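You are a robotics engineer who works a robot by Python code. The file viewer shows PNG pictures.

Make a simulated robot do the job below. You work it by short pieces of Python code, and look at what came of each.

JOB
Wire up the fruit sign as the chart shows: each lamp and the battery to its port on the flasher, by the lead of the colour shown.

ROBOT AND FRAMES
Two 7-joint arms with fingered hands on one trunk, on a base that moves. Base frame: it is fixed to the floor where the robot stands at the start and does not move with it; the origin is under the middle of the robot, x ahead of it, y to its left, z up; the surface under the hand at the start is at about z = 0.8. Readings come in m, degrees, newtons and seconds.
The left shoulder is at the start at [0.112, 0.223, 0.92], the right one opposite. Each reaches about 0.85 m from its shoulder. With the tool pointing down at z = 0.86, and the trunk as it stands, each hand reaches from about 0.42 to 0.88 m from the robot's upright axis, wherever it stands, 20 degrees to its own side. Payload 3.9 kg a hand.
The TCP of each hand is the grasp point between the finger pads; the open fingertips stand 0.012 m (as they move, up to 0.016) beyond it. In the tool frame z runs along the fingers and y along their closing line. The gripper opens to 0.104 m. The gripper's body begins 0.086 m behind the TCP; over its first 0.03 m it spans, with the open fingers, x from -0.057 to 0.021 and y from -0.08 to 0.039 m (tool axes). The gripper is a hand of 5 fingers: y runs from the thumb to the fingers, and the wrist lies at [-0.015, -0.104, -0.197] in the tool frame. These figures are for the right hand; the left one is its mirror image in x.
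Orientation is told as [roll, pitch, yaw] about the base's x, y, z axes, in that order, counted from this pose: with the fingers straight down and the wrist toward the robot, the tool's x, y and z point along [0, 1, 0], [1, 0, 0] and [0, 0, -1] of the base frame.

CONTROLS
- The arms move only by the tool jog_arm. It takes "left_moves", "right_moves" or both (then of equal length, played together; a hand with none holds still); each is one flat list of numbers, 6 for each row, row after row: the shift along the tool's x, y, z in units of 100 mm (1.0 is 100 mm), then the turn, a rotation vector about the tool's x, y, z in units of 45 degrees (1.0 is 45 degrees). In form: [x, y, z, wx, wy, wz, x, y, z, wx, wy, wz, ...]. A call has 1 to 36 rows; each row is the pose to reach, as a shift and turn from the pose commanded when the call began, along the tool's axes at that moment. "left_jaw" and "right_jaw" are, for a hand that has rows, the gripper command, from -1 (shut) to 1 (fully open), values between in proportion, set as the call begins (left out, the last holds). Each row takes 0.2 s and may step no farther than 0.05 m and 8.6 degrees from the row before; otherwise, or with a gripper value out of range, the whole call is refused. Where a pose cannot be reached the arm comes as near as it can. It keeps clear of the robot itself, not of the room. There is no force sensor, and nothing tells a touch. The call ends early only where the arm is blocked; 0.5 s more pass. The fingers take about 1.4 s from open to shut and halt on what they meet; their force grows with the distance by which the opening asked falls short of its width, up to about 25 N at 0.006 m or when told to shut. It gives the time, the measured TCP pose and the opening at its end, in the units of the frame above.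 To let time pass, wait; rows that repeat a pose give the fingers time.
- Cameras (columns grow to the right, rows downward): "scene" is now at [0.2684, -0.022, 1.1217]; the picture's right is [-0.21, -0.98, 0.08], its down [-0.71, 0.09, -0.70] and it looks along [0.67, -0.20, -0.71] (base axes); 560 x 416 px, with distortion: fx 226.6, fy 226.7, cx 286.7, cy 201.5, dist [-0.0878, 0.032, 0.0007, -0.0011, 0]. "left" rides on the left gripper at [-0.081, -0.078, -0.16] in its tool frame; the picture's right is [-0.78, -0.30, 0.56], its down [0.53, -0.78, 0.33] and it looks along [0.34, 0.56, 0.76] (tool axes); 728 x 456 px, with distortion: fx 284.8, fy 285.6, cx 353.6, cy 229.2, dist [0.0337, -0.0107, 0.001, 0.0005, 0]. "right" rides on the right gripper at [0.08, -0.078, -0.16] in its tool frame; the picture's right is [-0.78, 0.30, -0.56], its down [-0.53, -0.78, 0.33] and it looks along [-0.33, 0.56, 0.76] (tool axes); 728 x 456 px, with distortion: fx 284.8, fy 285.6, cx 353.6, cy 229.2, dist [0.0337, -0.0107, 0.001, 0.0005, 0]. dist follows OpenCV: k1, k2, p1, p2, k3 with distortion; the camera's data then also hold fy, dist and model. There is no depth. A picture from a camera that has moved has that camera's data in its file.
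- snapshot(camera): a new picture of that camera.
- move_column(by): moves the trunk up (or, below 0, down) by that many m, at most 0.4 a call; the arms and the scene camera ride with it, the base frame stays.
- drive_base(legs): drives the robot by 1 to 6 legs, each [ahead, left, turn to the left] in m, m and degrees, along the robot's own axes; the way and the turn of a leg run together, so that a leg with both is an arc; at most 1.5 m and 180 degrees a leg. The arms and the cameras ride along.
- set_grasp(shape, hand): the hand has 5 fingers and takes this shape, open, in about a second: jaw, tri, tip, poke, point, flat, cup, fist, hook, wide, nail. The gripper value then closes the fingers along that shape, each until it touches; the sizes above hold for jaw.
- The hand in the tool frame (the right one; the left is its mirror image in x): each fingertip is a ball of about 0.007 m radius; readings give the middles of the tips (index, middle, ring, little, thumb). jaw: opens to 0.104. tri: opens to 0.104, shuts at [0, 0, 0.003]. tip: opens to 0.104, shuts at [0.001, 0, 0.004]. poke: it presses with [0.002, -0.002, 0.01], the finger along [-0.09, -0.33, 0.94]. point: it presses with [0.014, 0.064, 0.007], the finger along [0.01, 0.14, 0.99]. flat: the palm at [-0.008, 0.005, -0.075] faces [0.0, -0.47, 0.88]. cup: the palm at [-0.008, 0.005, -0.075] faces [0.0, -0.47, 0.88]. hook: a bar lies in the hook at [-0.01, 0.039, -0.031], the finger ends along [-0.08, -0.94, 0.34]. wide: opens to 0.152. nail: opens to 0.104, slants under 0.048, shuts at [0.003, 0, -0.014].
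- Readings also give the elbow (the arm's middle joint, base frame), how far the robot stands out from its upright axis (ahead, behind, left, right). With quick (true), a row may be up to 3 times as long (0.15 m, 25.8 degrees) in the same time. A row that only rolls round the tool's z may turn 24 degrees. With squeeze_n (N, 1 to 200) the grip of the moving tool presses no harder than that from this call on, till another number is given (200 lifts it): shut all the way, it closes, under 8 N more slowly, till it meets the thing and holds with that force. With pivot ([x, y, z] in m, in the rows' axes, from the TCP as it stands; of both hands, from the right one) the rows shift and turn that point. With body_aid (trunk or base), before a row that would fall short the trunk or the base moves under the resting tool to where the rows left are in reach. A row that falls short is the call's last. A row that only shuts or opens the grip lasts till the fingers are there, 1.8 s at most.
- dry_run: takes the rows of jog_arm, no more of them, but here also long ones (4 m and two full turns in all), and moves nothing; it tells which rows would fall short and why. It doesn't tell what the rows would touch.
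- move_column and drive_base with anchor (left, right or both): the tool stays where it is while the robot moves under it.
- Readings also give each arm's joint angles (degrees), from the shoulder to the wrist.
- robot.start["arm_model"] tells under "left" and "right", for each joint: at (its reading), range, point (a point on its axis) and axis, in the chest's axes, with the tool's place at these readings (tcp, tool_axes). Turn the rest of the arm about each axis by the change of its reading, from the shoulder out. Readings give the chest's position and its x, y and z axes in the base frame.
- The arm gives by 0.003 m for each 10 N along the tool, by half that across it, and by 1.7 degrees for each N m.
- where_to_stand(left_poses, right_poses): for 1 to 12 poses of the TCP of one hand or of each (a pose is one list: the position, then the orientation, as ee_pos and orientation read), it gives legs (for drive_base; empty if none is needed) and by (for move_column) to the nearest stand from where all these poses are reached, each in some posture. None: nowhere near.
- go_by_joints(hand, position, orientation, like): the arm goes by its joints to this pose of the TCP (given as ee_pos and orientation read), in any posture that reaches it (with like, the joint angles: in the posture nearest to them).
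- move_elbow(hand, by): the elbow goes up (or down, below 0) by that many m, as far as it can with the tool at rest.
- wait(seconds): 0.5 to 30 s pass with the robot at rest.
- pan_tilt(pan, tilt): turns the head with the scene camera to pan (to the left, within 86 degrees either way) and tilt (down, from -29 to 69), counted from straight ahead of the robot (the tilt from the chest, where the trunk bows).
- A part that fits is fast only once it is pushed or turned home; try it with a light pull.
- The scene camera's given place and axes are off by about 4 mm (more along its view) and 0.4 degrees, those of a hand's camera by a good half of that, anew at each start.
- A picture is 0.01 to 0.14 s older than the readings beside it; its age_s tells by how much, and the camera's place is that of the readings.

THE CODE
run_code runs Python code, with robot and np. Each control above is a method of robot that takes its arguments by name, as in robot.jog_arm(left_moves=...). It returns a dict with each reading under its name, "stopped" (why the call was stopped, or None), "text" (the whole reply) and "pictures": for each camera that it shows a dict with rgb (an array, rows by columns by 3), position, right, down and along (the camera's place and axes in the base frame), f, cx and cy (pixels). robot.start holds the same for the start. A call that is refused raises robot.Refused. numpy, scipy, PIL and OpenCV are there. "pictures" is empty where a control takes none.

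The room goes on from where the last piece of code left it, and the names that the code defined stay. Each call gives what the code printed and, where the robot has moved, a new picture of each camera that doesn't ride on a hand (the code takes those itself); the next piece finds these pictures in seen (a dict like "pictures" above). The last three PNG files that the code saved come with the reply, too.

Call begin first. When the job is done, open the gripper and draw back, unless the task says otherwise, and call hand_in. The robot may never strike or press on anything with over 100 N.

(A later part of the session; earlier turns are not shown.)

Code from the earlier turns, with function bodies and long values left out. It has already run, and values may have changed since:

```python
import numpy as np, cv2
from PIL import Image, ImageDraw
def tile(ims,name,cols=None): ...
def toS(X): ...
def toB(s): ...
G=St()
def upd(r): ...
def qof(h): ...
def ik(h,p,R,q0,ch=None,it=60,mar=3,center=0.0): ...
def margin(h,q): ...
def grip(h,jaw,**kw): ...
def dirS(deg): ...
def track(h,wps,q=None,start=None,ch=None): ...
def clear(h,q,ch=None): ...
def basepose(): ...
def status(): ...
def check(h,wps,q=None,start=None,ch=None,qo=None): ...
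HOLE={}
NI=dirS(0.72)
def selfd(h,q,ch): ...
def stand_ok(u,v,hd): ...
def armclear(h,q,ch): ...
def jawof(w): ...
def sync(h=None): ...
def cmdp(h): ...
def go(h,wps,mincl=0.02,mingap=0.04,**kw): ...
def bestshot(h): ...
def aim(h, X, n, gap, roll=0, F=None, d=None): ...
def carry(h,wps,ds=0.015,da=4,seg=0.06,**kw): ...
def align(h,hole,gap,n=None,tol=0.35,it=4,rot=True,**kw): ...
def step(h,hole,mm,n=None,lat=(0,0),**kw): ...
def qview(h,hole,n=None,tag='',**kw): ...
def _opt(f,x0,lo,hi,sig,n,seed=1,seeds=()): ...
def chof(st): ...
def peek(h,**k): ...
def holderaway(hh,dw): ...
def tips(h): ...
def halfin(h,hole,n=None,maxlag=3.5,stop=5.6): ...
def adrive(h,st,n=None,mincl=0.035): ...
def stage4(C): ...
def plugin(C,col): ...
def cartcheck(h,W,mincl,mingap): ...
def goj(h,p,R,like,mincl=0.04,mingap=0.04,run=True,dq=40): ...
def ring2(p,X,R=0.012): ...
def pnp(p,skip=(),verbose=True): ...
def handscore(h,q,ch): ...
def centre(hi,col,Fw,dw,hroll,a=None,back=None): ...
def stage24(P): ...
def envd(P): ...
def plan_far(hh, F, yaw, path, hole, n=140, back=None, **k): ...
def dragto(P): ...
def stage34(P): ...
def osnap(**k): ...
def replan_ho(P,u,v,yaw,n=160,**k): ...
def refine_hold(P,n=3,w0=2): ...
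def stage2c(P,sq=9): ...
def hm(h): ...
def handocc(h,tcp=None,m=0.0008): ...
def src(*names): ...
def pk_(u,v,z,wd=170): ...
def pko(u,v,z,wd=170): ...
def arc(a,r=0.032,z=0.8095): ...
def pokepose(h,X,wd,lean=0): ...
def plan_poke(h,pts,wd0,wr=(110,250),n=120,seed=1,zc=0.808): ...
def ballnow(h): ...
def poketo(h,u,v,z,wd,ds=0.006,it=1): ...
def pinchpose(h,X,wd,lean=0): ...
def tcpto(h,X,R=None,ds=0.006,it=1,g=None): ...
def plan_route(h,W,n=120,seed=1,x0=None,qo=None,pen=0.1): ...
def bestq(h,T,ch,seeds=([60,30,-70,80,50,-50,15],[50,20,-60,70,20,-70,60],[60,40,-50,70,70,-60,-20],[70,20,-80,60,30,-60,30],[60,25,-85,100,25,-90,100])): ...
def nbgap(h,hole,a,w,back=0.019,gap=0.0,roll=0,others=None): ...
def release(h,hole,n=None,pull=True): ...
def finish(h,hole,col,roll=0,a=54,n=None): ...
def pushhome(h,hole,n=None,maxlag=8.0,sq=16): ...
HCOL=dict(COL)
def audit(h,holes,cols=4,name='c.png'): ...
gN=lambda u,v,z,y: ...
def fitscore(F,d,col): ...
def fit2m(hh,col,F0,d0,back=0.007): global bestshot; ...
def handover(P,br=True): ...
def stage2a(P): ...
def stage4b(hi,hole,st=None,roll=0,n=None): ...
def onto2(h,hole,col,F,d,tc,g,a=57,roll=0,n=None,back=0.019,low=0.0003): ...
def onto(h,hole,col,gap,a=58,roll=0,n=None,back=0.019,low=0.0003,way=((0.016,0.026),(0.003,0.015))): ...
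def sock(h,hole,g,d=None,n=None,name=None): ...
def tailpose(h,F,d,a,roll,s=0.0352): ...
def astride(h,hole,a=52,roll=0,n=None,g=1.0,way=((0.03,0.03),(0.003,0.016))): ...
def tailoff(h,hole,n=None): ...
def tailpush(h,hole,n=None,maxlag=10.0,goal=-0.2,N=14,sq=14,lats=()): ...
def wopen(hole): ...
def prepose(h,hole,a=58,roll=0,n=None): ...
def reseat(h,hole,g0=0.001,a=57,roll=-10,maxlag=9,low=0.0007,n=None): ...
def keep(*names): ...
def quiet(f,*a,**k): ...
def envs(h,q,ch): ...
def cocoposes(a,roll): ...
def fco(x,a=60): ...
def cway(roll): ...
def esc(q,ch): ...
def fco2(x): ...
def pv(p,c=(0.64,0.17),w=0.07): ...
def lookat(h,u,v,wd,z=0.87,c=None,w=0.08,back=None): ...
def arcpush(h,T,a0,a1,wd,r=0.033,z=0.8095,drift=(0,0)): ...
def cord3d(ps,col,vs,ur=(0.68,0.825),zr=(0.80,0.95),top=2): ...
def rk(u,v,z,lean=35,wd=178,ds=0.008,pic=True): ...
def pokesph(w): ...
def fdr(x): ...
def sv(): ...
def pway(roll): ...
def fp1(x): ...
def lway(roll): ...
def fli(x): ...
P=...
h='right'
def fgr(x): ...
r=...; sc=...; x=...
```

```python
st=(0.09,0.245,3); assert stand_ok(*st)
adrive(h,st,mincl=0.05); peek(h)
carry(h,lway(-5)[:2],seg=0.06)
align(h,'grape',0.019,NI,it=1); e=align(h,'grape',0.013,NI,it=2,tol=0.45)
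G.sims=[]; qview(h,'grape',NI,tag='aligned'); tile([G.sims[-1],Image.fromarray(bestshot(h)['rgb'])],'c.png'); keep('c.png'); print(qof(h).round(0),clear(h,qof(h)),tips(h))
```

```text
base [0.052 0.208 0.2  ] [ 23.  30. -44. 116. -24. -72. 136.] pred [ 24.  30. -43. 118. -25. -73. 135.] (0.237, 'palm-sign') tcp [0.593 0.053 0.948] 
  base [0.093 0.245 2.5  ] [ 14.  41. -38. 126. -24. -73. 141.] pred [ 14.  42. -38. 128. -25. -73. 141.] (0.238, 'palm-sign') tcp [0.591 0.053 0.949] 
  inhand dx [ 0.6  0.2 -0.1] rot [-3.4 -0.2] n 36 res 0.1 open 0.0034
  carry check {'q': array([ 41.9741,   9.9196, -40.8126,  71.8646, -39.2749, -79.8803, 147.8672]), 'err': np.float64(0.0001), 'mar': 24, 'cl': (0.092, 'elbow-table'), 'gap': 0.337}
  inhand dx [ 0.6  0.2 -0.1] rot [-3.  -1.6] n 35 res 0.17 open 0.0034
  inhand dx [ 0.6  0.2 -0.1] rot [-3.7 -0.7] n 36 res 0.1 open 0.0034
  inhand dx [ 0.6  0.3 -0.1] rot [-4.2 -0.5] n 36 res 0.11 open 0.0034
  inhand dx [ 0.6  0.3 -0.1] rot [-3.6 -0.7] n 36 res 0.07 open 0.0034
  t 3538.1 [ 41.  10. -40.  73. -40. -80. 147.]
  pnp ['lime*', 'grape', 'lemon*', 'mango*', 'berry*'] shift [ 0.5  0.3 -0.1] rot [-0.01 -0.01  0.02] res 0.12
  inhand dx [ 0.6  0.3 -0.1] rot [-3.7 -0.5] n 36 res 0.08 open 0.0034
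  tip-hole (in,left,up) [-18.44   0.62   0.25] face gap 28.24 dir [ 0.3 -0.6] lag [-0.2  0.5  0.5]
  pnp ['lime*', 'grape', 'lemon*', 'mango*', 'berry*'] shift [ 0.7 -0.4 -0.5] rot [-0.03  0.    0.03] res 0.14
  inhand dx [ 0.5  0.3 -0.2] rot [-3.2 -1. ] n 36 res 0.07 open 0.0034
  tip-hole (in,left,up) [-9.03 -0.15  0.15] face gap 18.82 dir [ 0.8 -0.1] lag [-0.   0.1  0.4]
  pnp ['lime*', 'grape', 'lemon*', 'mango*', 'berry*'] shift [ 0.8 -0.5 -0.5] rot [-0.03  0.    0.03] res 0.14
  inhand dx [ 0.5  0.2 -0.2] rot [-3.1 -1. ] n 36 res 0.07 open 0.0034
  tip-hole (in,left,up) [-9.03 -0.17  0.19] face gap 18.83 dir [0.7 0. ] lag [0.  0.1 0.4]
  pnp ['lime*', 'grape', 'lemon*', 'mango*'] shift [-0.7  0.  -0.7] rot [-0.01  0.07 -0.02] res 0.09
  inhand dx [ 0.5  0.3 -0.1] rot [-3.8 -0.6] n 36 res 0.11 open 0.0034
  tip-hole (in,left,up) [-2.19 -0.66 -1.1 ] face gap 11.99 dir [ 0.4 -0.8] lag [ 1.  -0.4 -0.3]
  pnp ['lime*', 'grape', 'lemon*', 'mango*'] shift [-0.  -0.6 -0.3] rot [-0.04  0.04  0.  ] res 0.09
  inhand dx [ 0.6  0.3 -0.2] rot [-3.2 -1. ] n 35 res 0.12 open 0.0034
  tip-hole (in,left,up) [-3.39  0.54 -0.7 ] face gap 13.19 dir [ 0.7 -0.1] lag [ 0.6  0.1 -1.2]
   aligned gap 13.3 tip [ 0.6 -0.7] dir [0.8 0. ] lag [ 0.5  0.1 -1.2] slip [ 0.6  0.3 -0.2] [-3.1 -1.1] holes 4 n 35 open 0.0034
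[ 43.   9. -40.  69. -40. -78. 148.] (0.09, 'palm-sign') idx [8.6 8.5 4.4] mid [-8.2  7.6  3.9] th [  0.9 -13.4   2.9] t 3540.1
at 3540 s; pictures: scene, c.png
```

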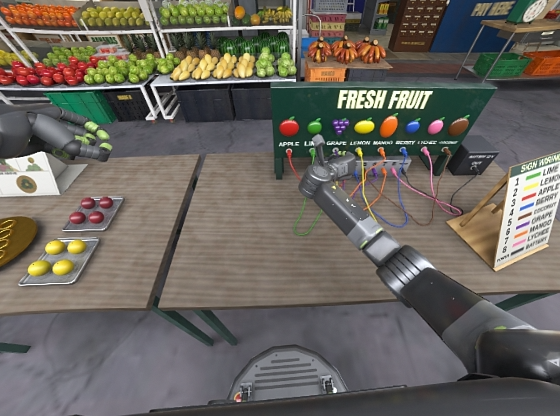

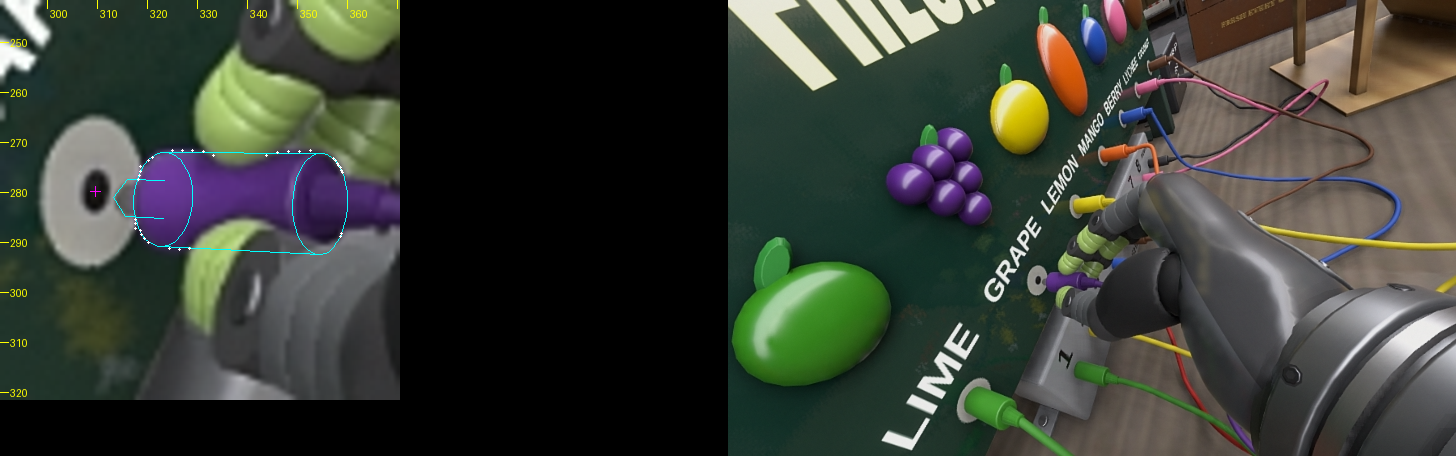

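```python
ok=halfin(h,'grape'); print(ok); keep('c.png')
```

```text
start gap 13.3 tip [ 0.6 -0.7] dir [ 0.9 -0.1] lag [ 0.5  0.1 -1.2] slip [ 0.6  0.3 -0.2] [-3.1 -1.1] holes 4 n 35 open 0.0034
   +1.2 gap 12.4 tip [ 0.4 -0.3] dir [ 0.5 -0.8] lag [ 0.2  0.4 -0.6] slip [ 0.6  0.3 -0.1] [-3.9 -0.8] holes 4 n 36 open 0.0034
   +1.2 gap 11.7 tip [-0.5 -0.3] dir [ 0.4 -0.9] lag [-0.3 -0.3 -0.7] slip [ 0.5  0.3 -0.1] [-4.  -0.7] holes 4 n 36 open 0.0034
   +1.2 gap 10.9 tip [-0.7  0.7] dir [ 0.3 -0.9] lag [-0.7 -0.7  0.2] slip [ 0.6  0.3 -0.1] [-4.1 -0.6] holes 4 n 36 open 0.0034
   +1.2 gap 8.9 tip [0.1 0.4] dir [0.2 0.6] lag [ 0.2  0.2 -0.9] slip [ 0.5  0.2 -0.2] [-2.5 -0.4] holes 4 n 36 open 0.0034
   +1.2 gap 7.9 tip [-0.   0.3] dir [-0.1  0.1] lag [ 0.1  0.2 -0.8] slip [ 0.3  0.2 -0.1] [-3.1 -0.1] holes 4 n 35 open 0.0037
   +1.5 gap 7.6 tip [0.1 0.3] dir [-0.9 -0.6] lag [-0.7  0.8 -0.4] slip [-0.1  0.4 -0.1] [-3.9  0.7] holes 4 n 35 open 0.0035
   +1.5 gap 6.8 tip [0.1 0.6] dir [-1.  -0.2] lag [-1.1  1.  -0.4] slip [-0.4  0.5 -0.2] [-3.5  0.7] holes 4 n 35 open 0.0037
   +1.5 gap 5.7 tip [0.1 0.4] dir [-1.  -1.9] lag [-1.2  0.9  0.3] slip [-0.6  0.4 -0.1] [-5.1  0.6] holes 4 n 33 open 0.0042
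   +1.5 gap 5.7 tip [0.1 0.4] dir [-1.1 -1.9] lag [-2.7  1.   0.4] slip [-0.7  0.4 -0.1] [-5.1  0.7] holes 4 n 33 open 0.0042
   +1.5 gap 5.0 tip [0.2 0.4] dir [-0.8 -1.8] lag [-3.   0.8  0.4] slip [-1.1  0.3 -0.1] [-5.   0.4] holes 4 n 35 open 0.0042
True
at 3545 s; pictures: scene, c.png
```

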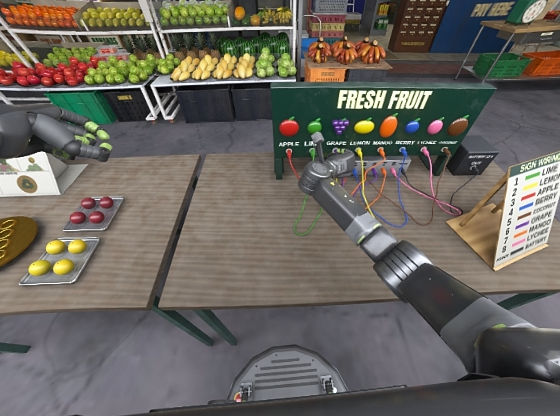

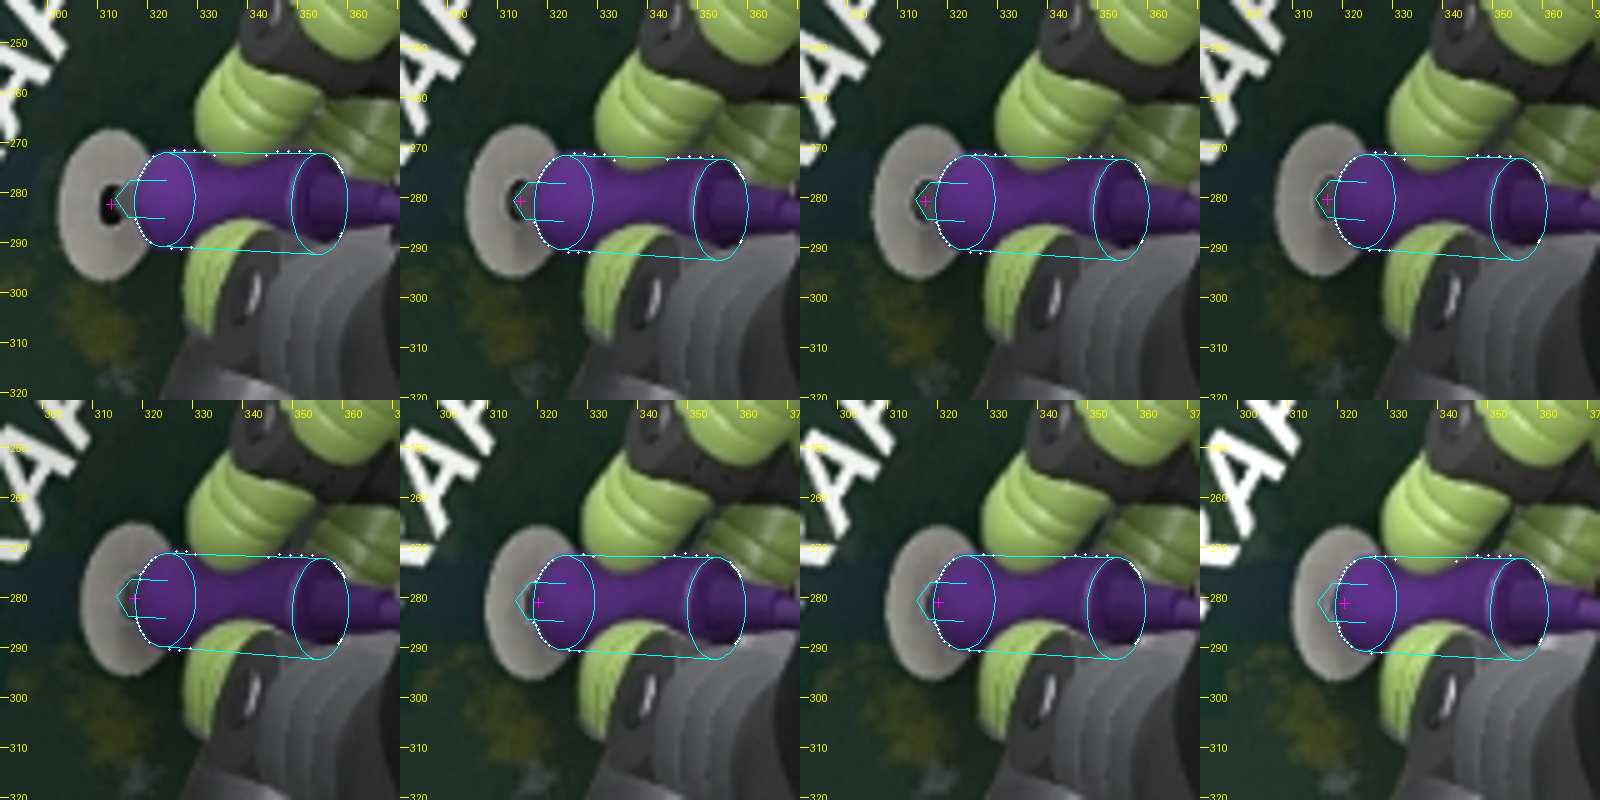

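```python
L=step(h,'grape',-3.2,NI); grip(h,jawof(0.025)); G.held.pop(h,None)
onto(h,'grape','purple',0.005,a=59,roll=-6,low=0.0012,way=())
ok=pushhome(h,'grape',maxlag=9); print(ok,tips(h),qof(h).round(0)); keep('c.png')
```

```text
-3.2 gap 4.8 tip [0.2 0.3] dir [-1.1 -1. ] lag [-0.2  1.  -0.3] slip [-0.6  0.4 -0.2] [-4.3  0.8] holes 4 n 34 open 0.0042
  in socket grape gap 4.7 tilt(left,up) [ 1.8 -0.8] off [0.  0.2] n 56 res 0.11 holes 4
  closed idx [9.2 9.4 5.6] mid [-9.   8.3  4.2] th [ -0.4 -13.1   3.5] t 3550.8
  in socket grape gap 5.0 tilt(left,up) [ 1.3 -1.1] off [0.1 0.1] n 29 res 0.11 holes 4
  a 59 open 0.004
   start gap 5.3 tip [0.8 0.8] dir [2.3 0.1] lag [ 0.5  1.1 -0.5] slip [-0.3 -0.1 -0.2] [ 1.3 -0.9] holes 4 n 38 open 0.004
   +1.5 gap 5.5 tip [0.6 0.7] dir [ 2.2 -0.3] lag [-0.5  1.  -0.5] slip [-1.1  0.2 -0.3] [ 0.8 -0.8] holes 4 n 36 open 0.0046
   +1.5 gap 5.4 tip [0.5 0.6] dir [2.4 0. ] lag [-1.5  0.6 -0.7] slip [-1.4  0.2 -0.3] [ 1.1 -1. ] holes 4 n 38 open 0.0046
   +1.5 gap 5.4 tip [0.5 0.6] dir [ 1.9 -0.7] lag [-2.7  0.7 -0.4] slip [-1.7  0.3 -0.2] [ 0.4 -0.7] holes 4 n 38 open 0.0047
   +1.5 gap 5.4 tip [0.5 0.5] dir [ 1.7 -0.9] lag [-4.2  0.5 -0.3] slip [-1.7  0.3 -0.2] [ 0.2 -0.6] holes 4 n 38 open 0.0047
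   +1.5 gap 4.8 tip [0.6 0.5] dir [ 1.5 -1.3] lag [-4.7  0.5 -0.1] slip [-2.1  0.2 -0.2] [-0.2 -0.5] holes 4 n 38 open 0.0047
   +1.5 gap 1.8 tip [0.7 0.8] dir [ 1.9 -1.6] lag [-3.1  0.4  0.4] slip [-2.3  0.3 -0.2] [-0.4 -0.8] holes 4 n 39 open 0.0049
   +1.5 gap 0.7 tip [0.8 0.8] dir [ 2.4 -1. ] lag [-3.4 -0.   0.3] slip [-2.3  0.2 -0.2] [ 0.1 -1.3] holes 4 n 39 open 0.0049
   +1.5 gap 0.7 tip [0.9 1. ] dir [ 2.  -1.1] lag [-4.8 -0.1  0.5] slip [-2.5  0.2 -0.2] [ 0.  -0.9] holes 4 n 37 open 0.0049
   +1.5 gap 0.7 tip [0.9 0.9] dir [ 2.2 -0.9] lag [-5.6 -0.5  0.6] slip [-3.1  0.  -0. ] [ 0.4 -1. ] holes 4 n 36 open 0.0049
   +1.5 gap 0.6 tip [0.9 0.9] dir [ 1.7 -1. ] lag [-6.9 -0.5  0.6] slip [-3.2  0.1 -0.1] [ 0.2 -0.7] holes 3 n 36 open 0.0049
  home
True idx [8.5 8.1 4.6] mid [-9.6  6.7  3.5] th [ -1.9 -11.9   3.3] t 3557.5 [ 49.   6. -39.  60. -35. -79. 142.]
at 3558 s; pictures: scene, c.png
```

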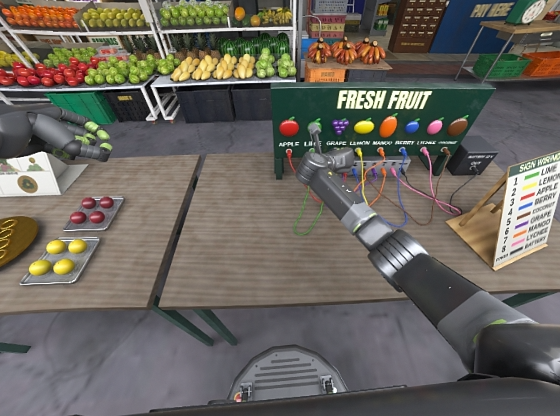

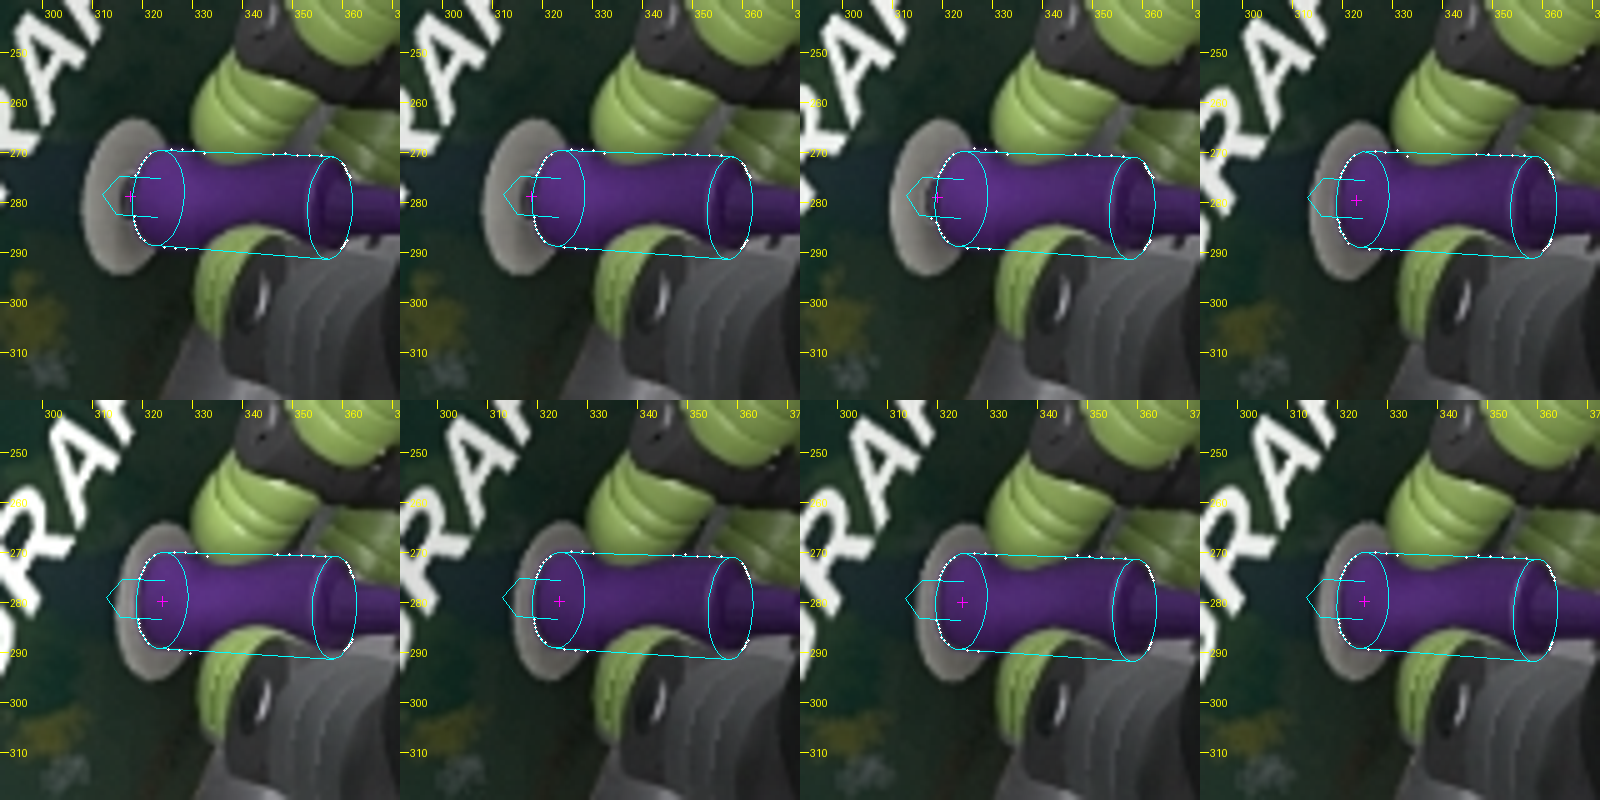

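```python
g=release(h,'grape'); audit(h,['lime','grape','lemon','mango','p1','p2','p3','p4'],name='d.png'); keep('d.png','s.png'); status(); src('insock')
```

```text
-7.7 gap 0.6 tip [0.7 0.6] dir [ 0.7 -1.3] lag [-0.3  0.   0.3] slip [-2.1  0.3 -0.2] [-0.3  0.5] holes 4 n 37 open 0.0045
   -1.8 gap 0.6 tip [0.6 0.6] dir [ 0.4 -1.2] lag [1.2 0.1 0.2] slip [-1.8  0.4 -0.2] [-0.3  0.8] holes 4 n 38 open 0.0045
  light pull: gap 0.6 -> 0.6
   +2.2 gap 0.7 tip [0.7 0.8] dir [ 0.3 -0.9] lag [-0.8  0.3  0.2] slip [-2.1  0.5 -0.3] [0.1 0.9] holes 4 n 38 open 0.0045
  in socket grape gap -0.2 tilt(left,up) [0.8 0.2] off [-0.   0.1] n 56 res 0.11 holes 4
  in socket lime gap -0.2 tilt(left,up) [-1.   0.8] off [0.2 0.2] n 56 res 0.17 holes 4
  in socket grape gap -0.2 tilt(left,up) [0.8 0.3] off [-0.   0.1] n 56 res 0.11 holes 4
  in socket lemon gap 0.9 tilt(left,up) [ 0.9 -1.4] off [-0.   0.1] n 40 res 0.1 holes 4
  in socket mango gap 0.2 tilt(left,up) [-0.2  0.8] off [0.1 0. ] n 56 res 0.11 holes 4
  in socket p1 gap 0.2 tilt(left,up) [-0.8  1.1] off [0.1 0.1] n 56 res 0.12 holes 4
  in socket p2 gap 0.4 tilt(left,up) [-1.  -0.8] off [ 0.1 -0. ] n 38 res 0.03 holes 4
  in socket p3 gap 1.0 tilt(left,up) [ 0.3 -0.3] off [-0.  0.] n 2 res 0.13 holes 4
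  in socket p4 gap 0.3 tilt(left,up) [-0.8  0.3] off [-0.  0.] n 56 res 0.06 holes 4
base [0.093 0.245 2.5  ] chest z 1.2038 gap 0.311
  left [0.4949 0.5346 1.1925] [ 50.  72. -12. 132.  72. -84.  92.] (0.229, 'palm-table') open 0.0275
  right [0.7466 0.0623 0.9783] [ 43.  10. -39.  83. -35. -92. 134.] (0.11, 'elbow-table') open 0.0254
# 18
at 3565 s; pictures: scene, s.png, d.png
```

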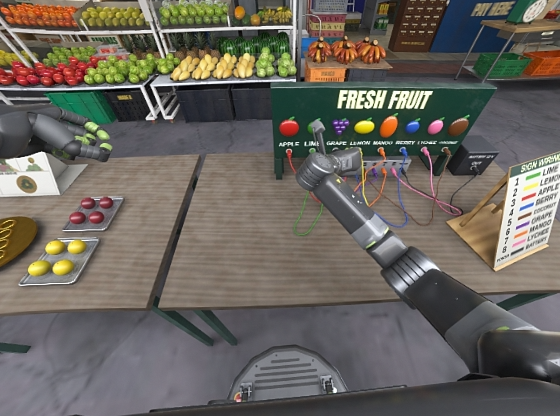

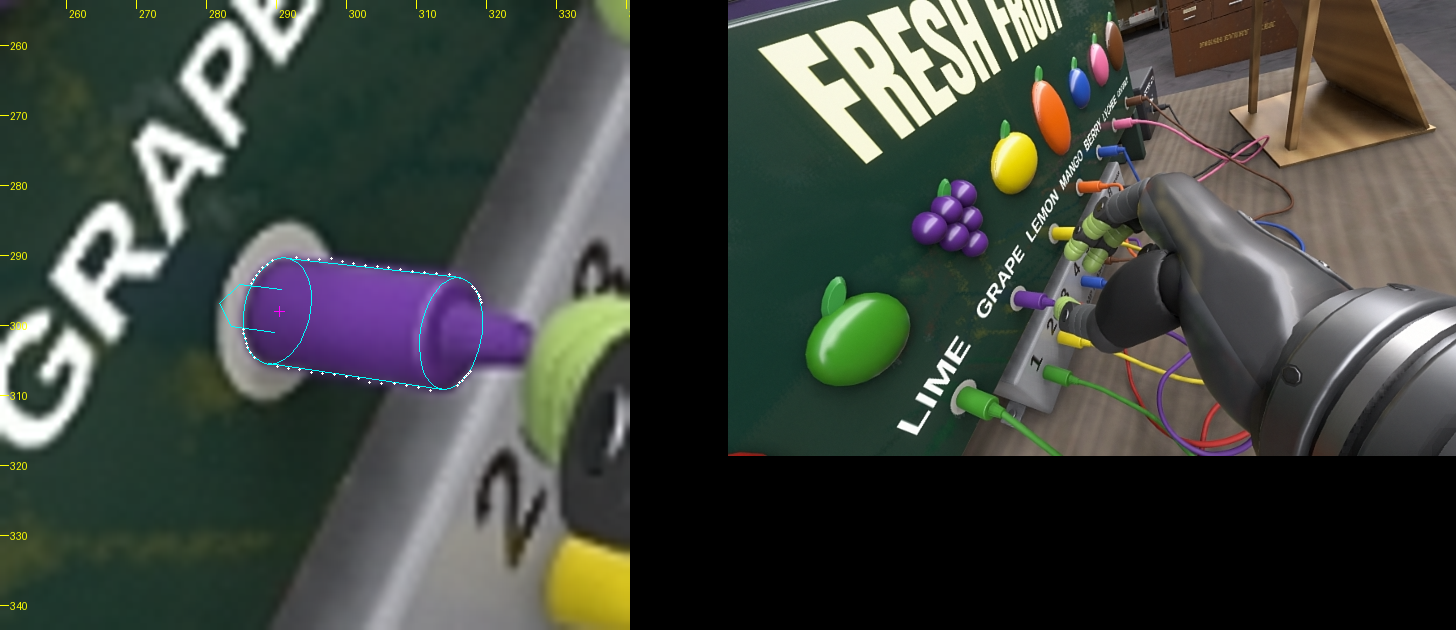

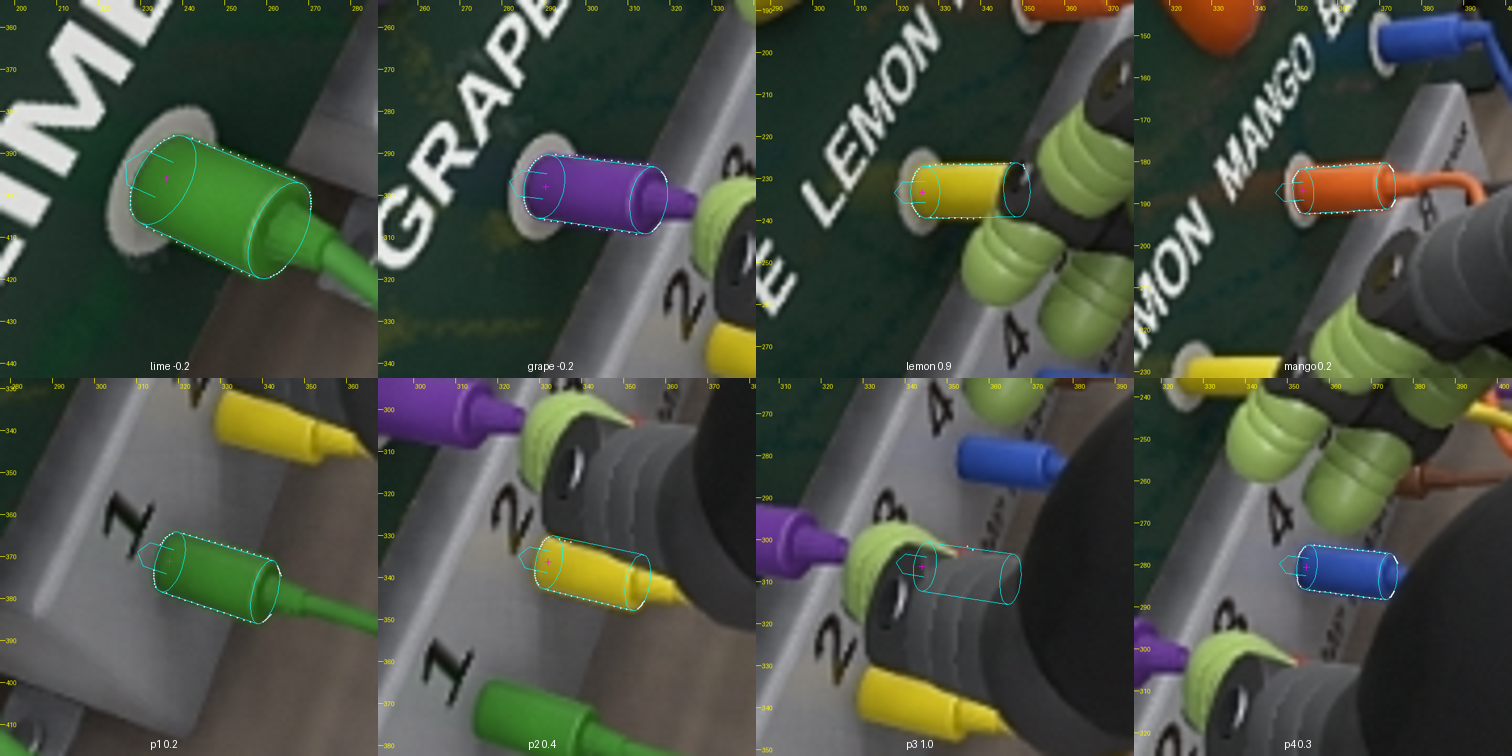

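```python
import inspect
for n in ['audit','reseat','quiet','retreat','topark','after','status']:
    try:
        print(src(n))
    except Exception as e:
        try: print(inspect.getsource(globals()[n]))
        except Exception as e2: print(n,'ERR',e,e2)
```

```text
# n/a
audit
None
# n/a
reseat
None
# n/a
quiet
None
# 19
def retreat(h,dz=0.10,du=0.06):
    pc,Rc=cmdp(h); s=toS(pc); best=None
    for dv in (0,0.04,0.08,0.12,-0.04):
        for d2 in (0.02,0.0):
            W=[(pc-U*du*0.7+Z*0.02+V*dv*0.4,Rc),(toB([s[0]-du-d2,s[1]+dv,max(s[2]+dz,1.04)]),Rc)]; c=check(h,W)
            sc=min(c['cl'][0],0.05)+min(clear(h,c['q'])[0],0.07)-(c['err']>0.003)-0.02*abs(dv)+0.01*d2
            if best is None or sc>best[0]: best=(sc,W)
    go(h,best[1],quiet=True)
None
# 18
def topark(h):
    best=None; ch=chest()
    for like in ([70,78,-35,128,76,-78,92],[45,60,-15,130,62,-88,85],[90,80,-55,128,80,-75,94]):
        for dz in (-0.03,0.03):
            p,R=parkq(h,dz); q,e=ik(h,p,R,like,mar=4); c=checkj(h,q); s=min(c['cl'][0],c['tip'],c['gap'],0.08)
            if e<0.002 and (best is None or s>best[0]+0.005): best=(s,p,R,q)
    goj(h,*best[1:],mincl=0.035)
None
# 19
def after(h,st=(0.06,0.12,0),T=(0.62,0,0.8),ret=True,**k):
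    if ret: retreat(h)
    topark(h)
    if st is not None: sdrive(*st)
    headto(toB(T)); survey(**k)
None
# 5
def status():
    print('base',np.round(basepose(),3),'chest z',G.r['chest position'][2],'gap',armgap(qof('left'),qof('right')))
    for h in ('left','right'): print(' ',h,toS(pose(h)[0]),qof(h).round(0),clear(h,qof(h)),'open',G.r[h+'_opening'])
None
at 3565 s; pictures: none, as the robot has not moved
```

```python
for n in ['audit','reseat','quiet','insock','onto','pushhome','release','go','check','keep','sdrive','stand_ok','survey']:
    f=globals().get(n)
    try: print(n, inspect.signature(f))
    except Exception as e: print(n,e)
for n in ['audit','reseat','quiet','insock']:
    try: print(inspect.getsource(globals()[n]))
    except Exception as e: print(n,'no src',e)
status()
p,R=cmdp('right'); print(toS(p)); print(R.round(3))
```

```text
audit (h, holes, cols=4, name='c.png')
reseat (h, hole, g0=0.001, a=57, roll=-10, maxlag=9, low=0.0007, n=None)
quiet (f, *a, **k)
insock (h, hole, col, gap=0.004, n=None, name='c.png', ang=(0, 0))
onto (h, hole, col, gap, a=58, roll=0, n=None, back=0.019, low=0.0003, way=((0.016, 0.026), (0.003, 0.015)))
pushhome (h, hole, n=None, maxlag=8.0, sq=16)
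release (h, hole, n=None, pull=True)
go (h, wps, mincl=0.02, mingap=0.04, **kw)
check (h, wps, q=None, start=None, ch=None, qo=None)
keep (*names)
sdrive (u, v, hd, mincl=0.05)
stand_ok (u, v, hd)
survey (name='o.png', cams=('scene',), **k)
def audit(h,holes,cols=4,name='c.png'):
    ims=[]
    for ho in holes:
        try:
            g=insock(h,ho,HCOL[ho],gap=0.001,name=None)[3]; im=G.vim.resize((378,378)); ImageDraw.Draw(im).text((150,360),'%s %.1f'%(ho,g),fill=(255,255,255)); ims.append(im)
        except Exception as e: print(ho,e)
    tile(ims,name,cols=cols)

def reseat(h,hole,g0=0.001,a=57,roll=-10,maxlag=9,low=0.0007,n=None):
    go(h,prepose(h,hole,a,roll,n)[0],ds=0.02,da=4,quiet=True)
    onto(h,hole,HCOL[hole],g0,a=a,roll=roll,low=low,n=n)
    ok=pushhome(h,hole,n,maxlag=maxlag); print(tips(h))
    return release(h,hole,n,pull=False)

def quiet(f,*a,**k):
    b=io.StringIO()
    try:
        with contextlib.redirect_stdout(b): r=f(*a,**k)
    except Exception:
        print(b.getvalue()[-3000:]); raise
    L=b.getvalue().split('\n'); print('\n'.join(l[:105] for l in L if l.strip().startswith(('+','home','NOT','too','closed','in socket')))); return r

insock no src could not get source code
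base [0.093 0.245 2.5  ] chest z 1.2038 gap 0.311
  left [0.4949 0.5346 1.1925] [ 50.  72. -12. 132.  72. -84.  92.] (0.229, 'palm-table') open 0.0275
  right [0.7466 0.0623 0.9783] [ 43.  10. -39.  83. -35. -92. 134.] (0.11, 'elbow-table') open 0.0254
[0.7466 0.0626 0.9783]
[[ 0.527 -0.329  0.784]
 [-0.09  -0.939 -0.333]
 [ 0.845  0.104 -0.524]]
at 3565 s; pictures: none, as the robot has not moved
```

```python
print(HCOL)
im=robot.snapshot(camera='right')['pictures']['right']['rgb']
from PIL import Image
Image.fromarray(im).resize((1456,912)).save('r.png')
quiet(audit,'right',['apple','lime','grape','lemon','p1','p2','p3','p4'],name='o.png')
keep('r.png','o.png')
```

```text
{'p1': 'green', 'p2': 'yellow', 'p3': 'red', 'p4': 'blue', 'p5': 'brown', 'p6': 'purple', 'p7': 'orange', 'p8': 'pink', 'p9': 'black', 'apple': 'red', 'lime': 'green', 'grape': 'purple', 'lemon': 'yellow', 'mango': 'orange', 'berry': 'blue', 'lychee': 'pink', 'coconut': 'brown', 'batt': 'black'}
  in socket apple gap 1.0 tilt(left,up) [0. 0.] off [0. 0.] n 0 res nan holes 4
  in socket lime gap -0.2 tilt(left,up) [-0.9  0.8] off [0.2 0.2] n 55 res 0.19 holes 4
  in socket grape gap -0.2 tilt(left,up) [0.7 0.1] off [-0.   0.1] n 56 res 0.1 holes 4
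  in socket lemon gap 0.9 tilt(left,up) [ 1.  -1.3] off [-0.   0.1] n 40 res 0.1 holes 4
  in socket p1 gap 0.2 tilt(left,up) [-0.7  1.3] off [0.1 0.1] n 56 res 0.11 holes 4
  in socket p2 gap 0.4 tilt(left,up) [-1.  -1.2] off [ 0.1 -0.1] n 39 res 0.05 holes 4
  in socket p3 gap 1.0 tilt(left,up) [ 0.3 -0.3] off [-0.  0.] n 2 res 0.11 holes 4
  in socket p4 gap 0.3 tilt(left,up) [-0.7  0.6] off [-0.  0.] n 56 res 0.06 holes 4
at 3565 s; pictures: r.png, o.png
```

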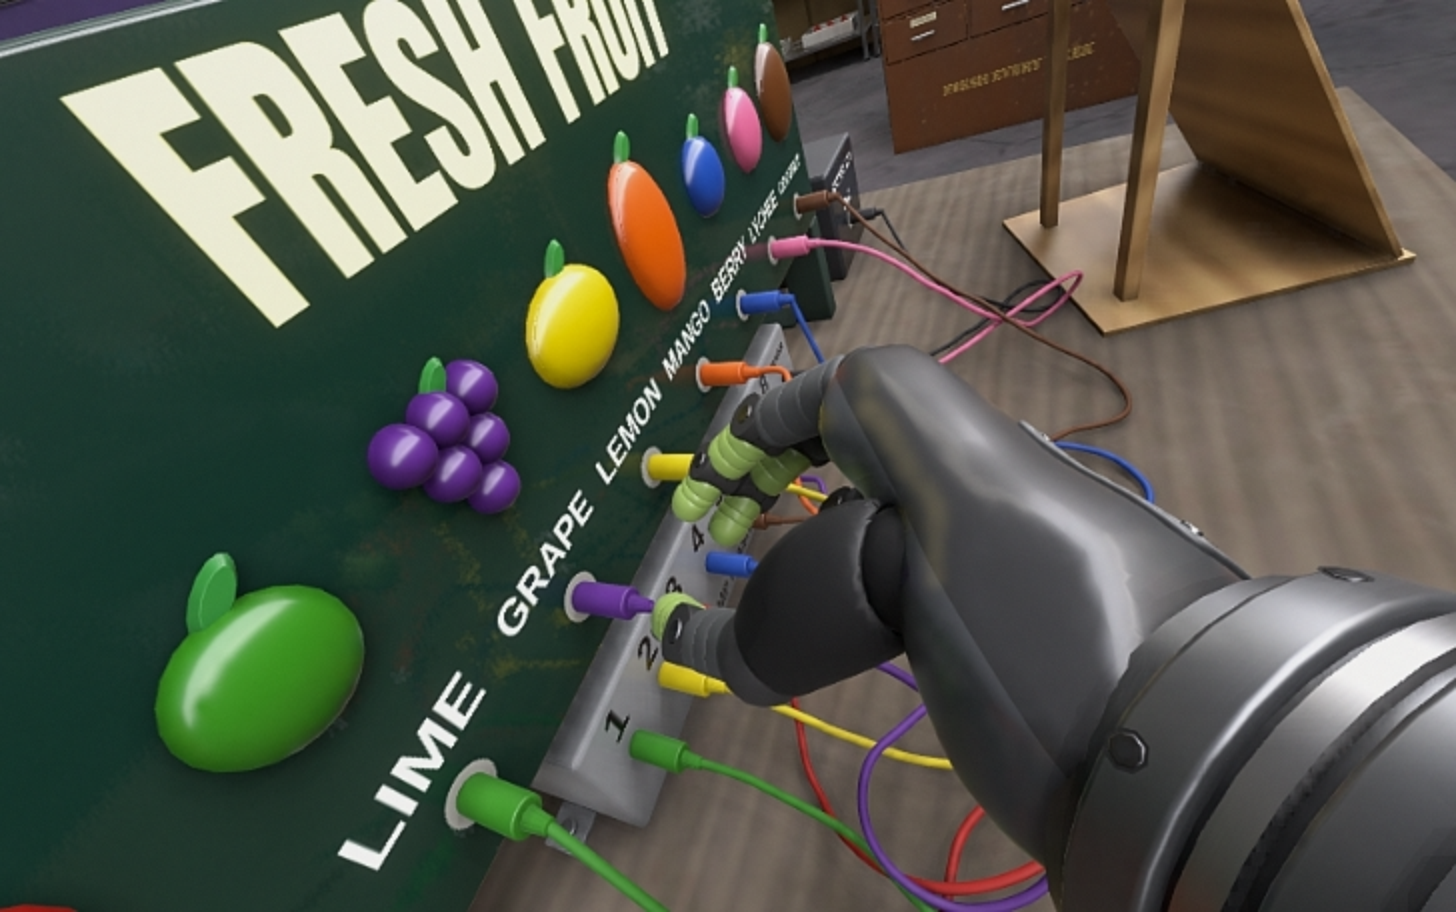

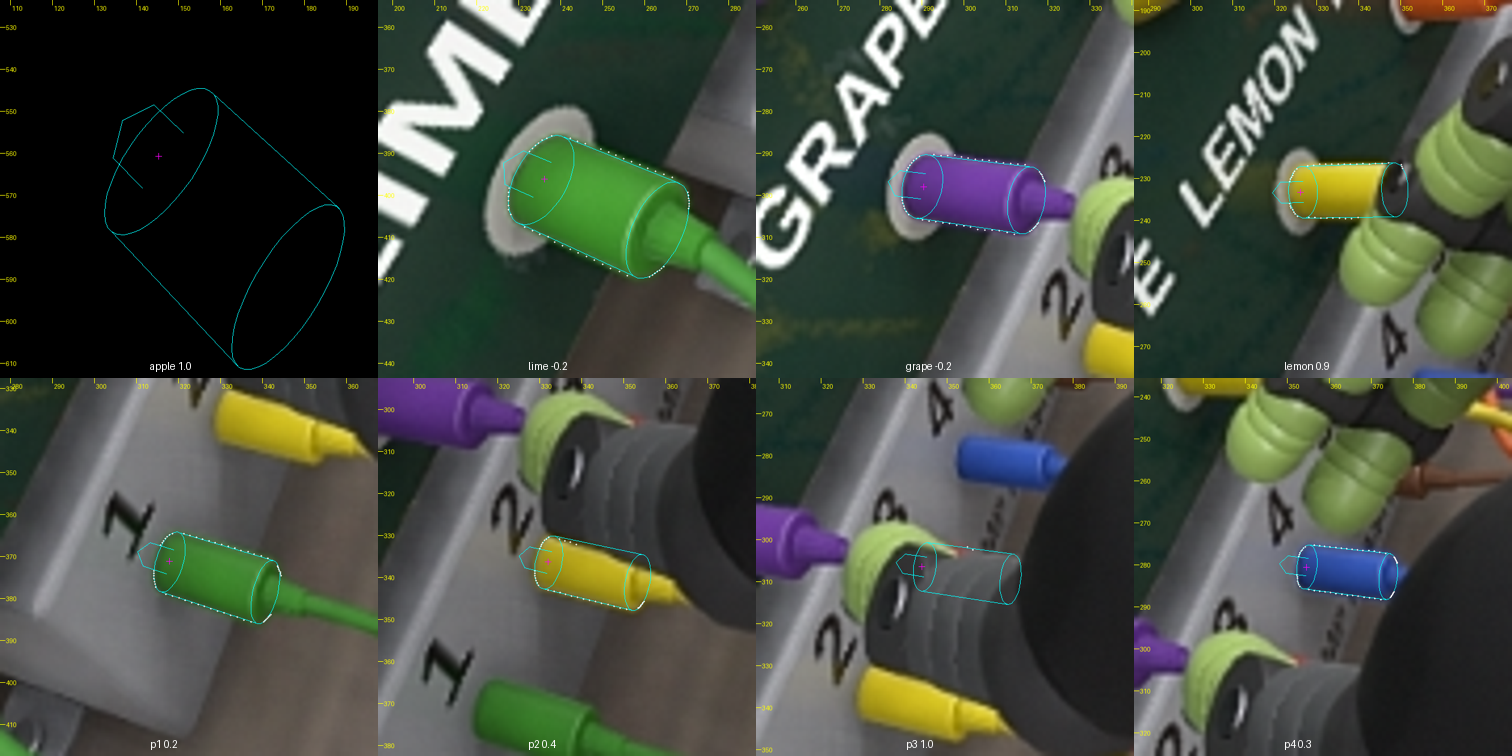

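```python
p,R=cmdp('right'); s=toS(p)
W=[(toB([0.747,0.062,0.99]),R),(toB([0.747,-0.02,0.99]),R)]
c=check('right',W); print({k:c[k] for k in c if k!='q'})
go('right',W,ds=0.02,quiet=True)
im=robot.snapshot(camera='right')['pictures']['right']['rgb']
Image.fromarray(im).resize((1456,912)).save('r.png')
quiet(audit,'right',['grape','lemon','mango','berry','p2','p3','p4','p5','p6','p7','p8','p9'],name='o.png')
keep('r.png','o.png')
```

```text
{'err': np.float64(0.0001), 'mar': 22, 'cl': (0.112, 'elbow-table'), 'gap': 0.31}
  in socket grape gap -0.3 tilt(left,up) [-0.1  1.2] off [0.1 0.2] n 56 res 0.16 holes 4
  in socket lemon gap 0.7 tilt(left,up) [ 1.3 -0.2] off [-0.   0.1] n 56 res 0.14 holes 4
  in socket mango gap 0.0 tilt(left,up) [-0.2 -0.5] off [ 0.1 -0. ] n 28 res 0.05 holes 4
  in socket berry gap 0.3 tilt(left,up) [-0.6 -1.2] off [ 0. -0.] n 56 res 0.06 holes 4
  in socket p2 gap 0.3 tilt(left,up) [-0.5  1.1] off [0.2 0.1] n 55 res 0.18 holes 4
  in socket p3 gap 0.4 tilt(left,up) [-1.7  1.2] off [0.2 0. ] n 56 res 0.08 holes 4
  in socket p4 gap 0.2 tilt(left,up) [-0.8  0.2] off [0. 0.] n 56 res 0.09 holes 4
  in socket p5 gap 1.0 tilt(left,up) [0. 0.] off [0. 0.] n 0 res nan holes 4
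  in socket p6 gap 0.9 tilt(left,up) [ 0.2 -0.8] off [-0.1  0.1] n 41 res 0.05 holes 4
  in socket p7 gap 0.5 tilt(left,up) [-0.2 -0.7] off [ 0. -0.] n 26 res 0.06 holes 4
  in socket p8 gap 1.0 tilt(left,up) [0. 0.] off [0. 0.] n 0 res nan holes 4
  in socket p9 gap 1.0 tilt(left,up) [0. 0.] off [0. 0.] n 0 res nan holes 4
at 3567 s; pictures: scene, r.png, o.png
```

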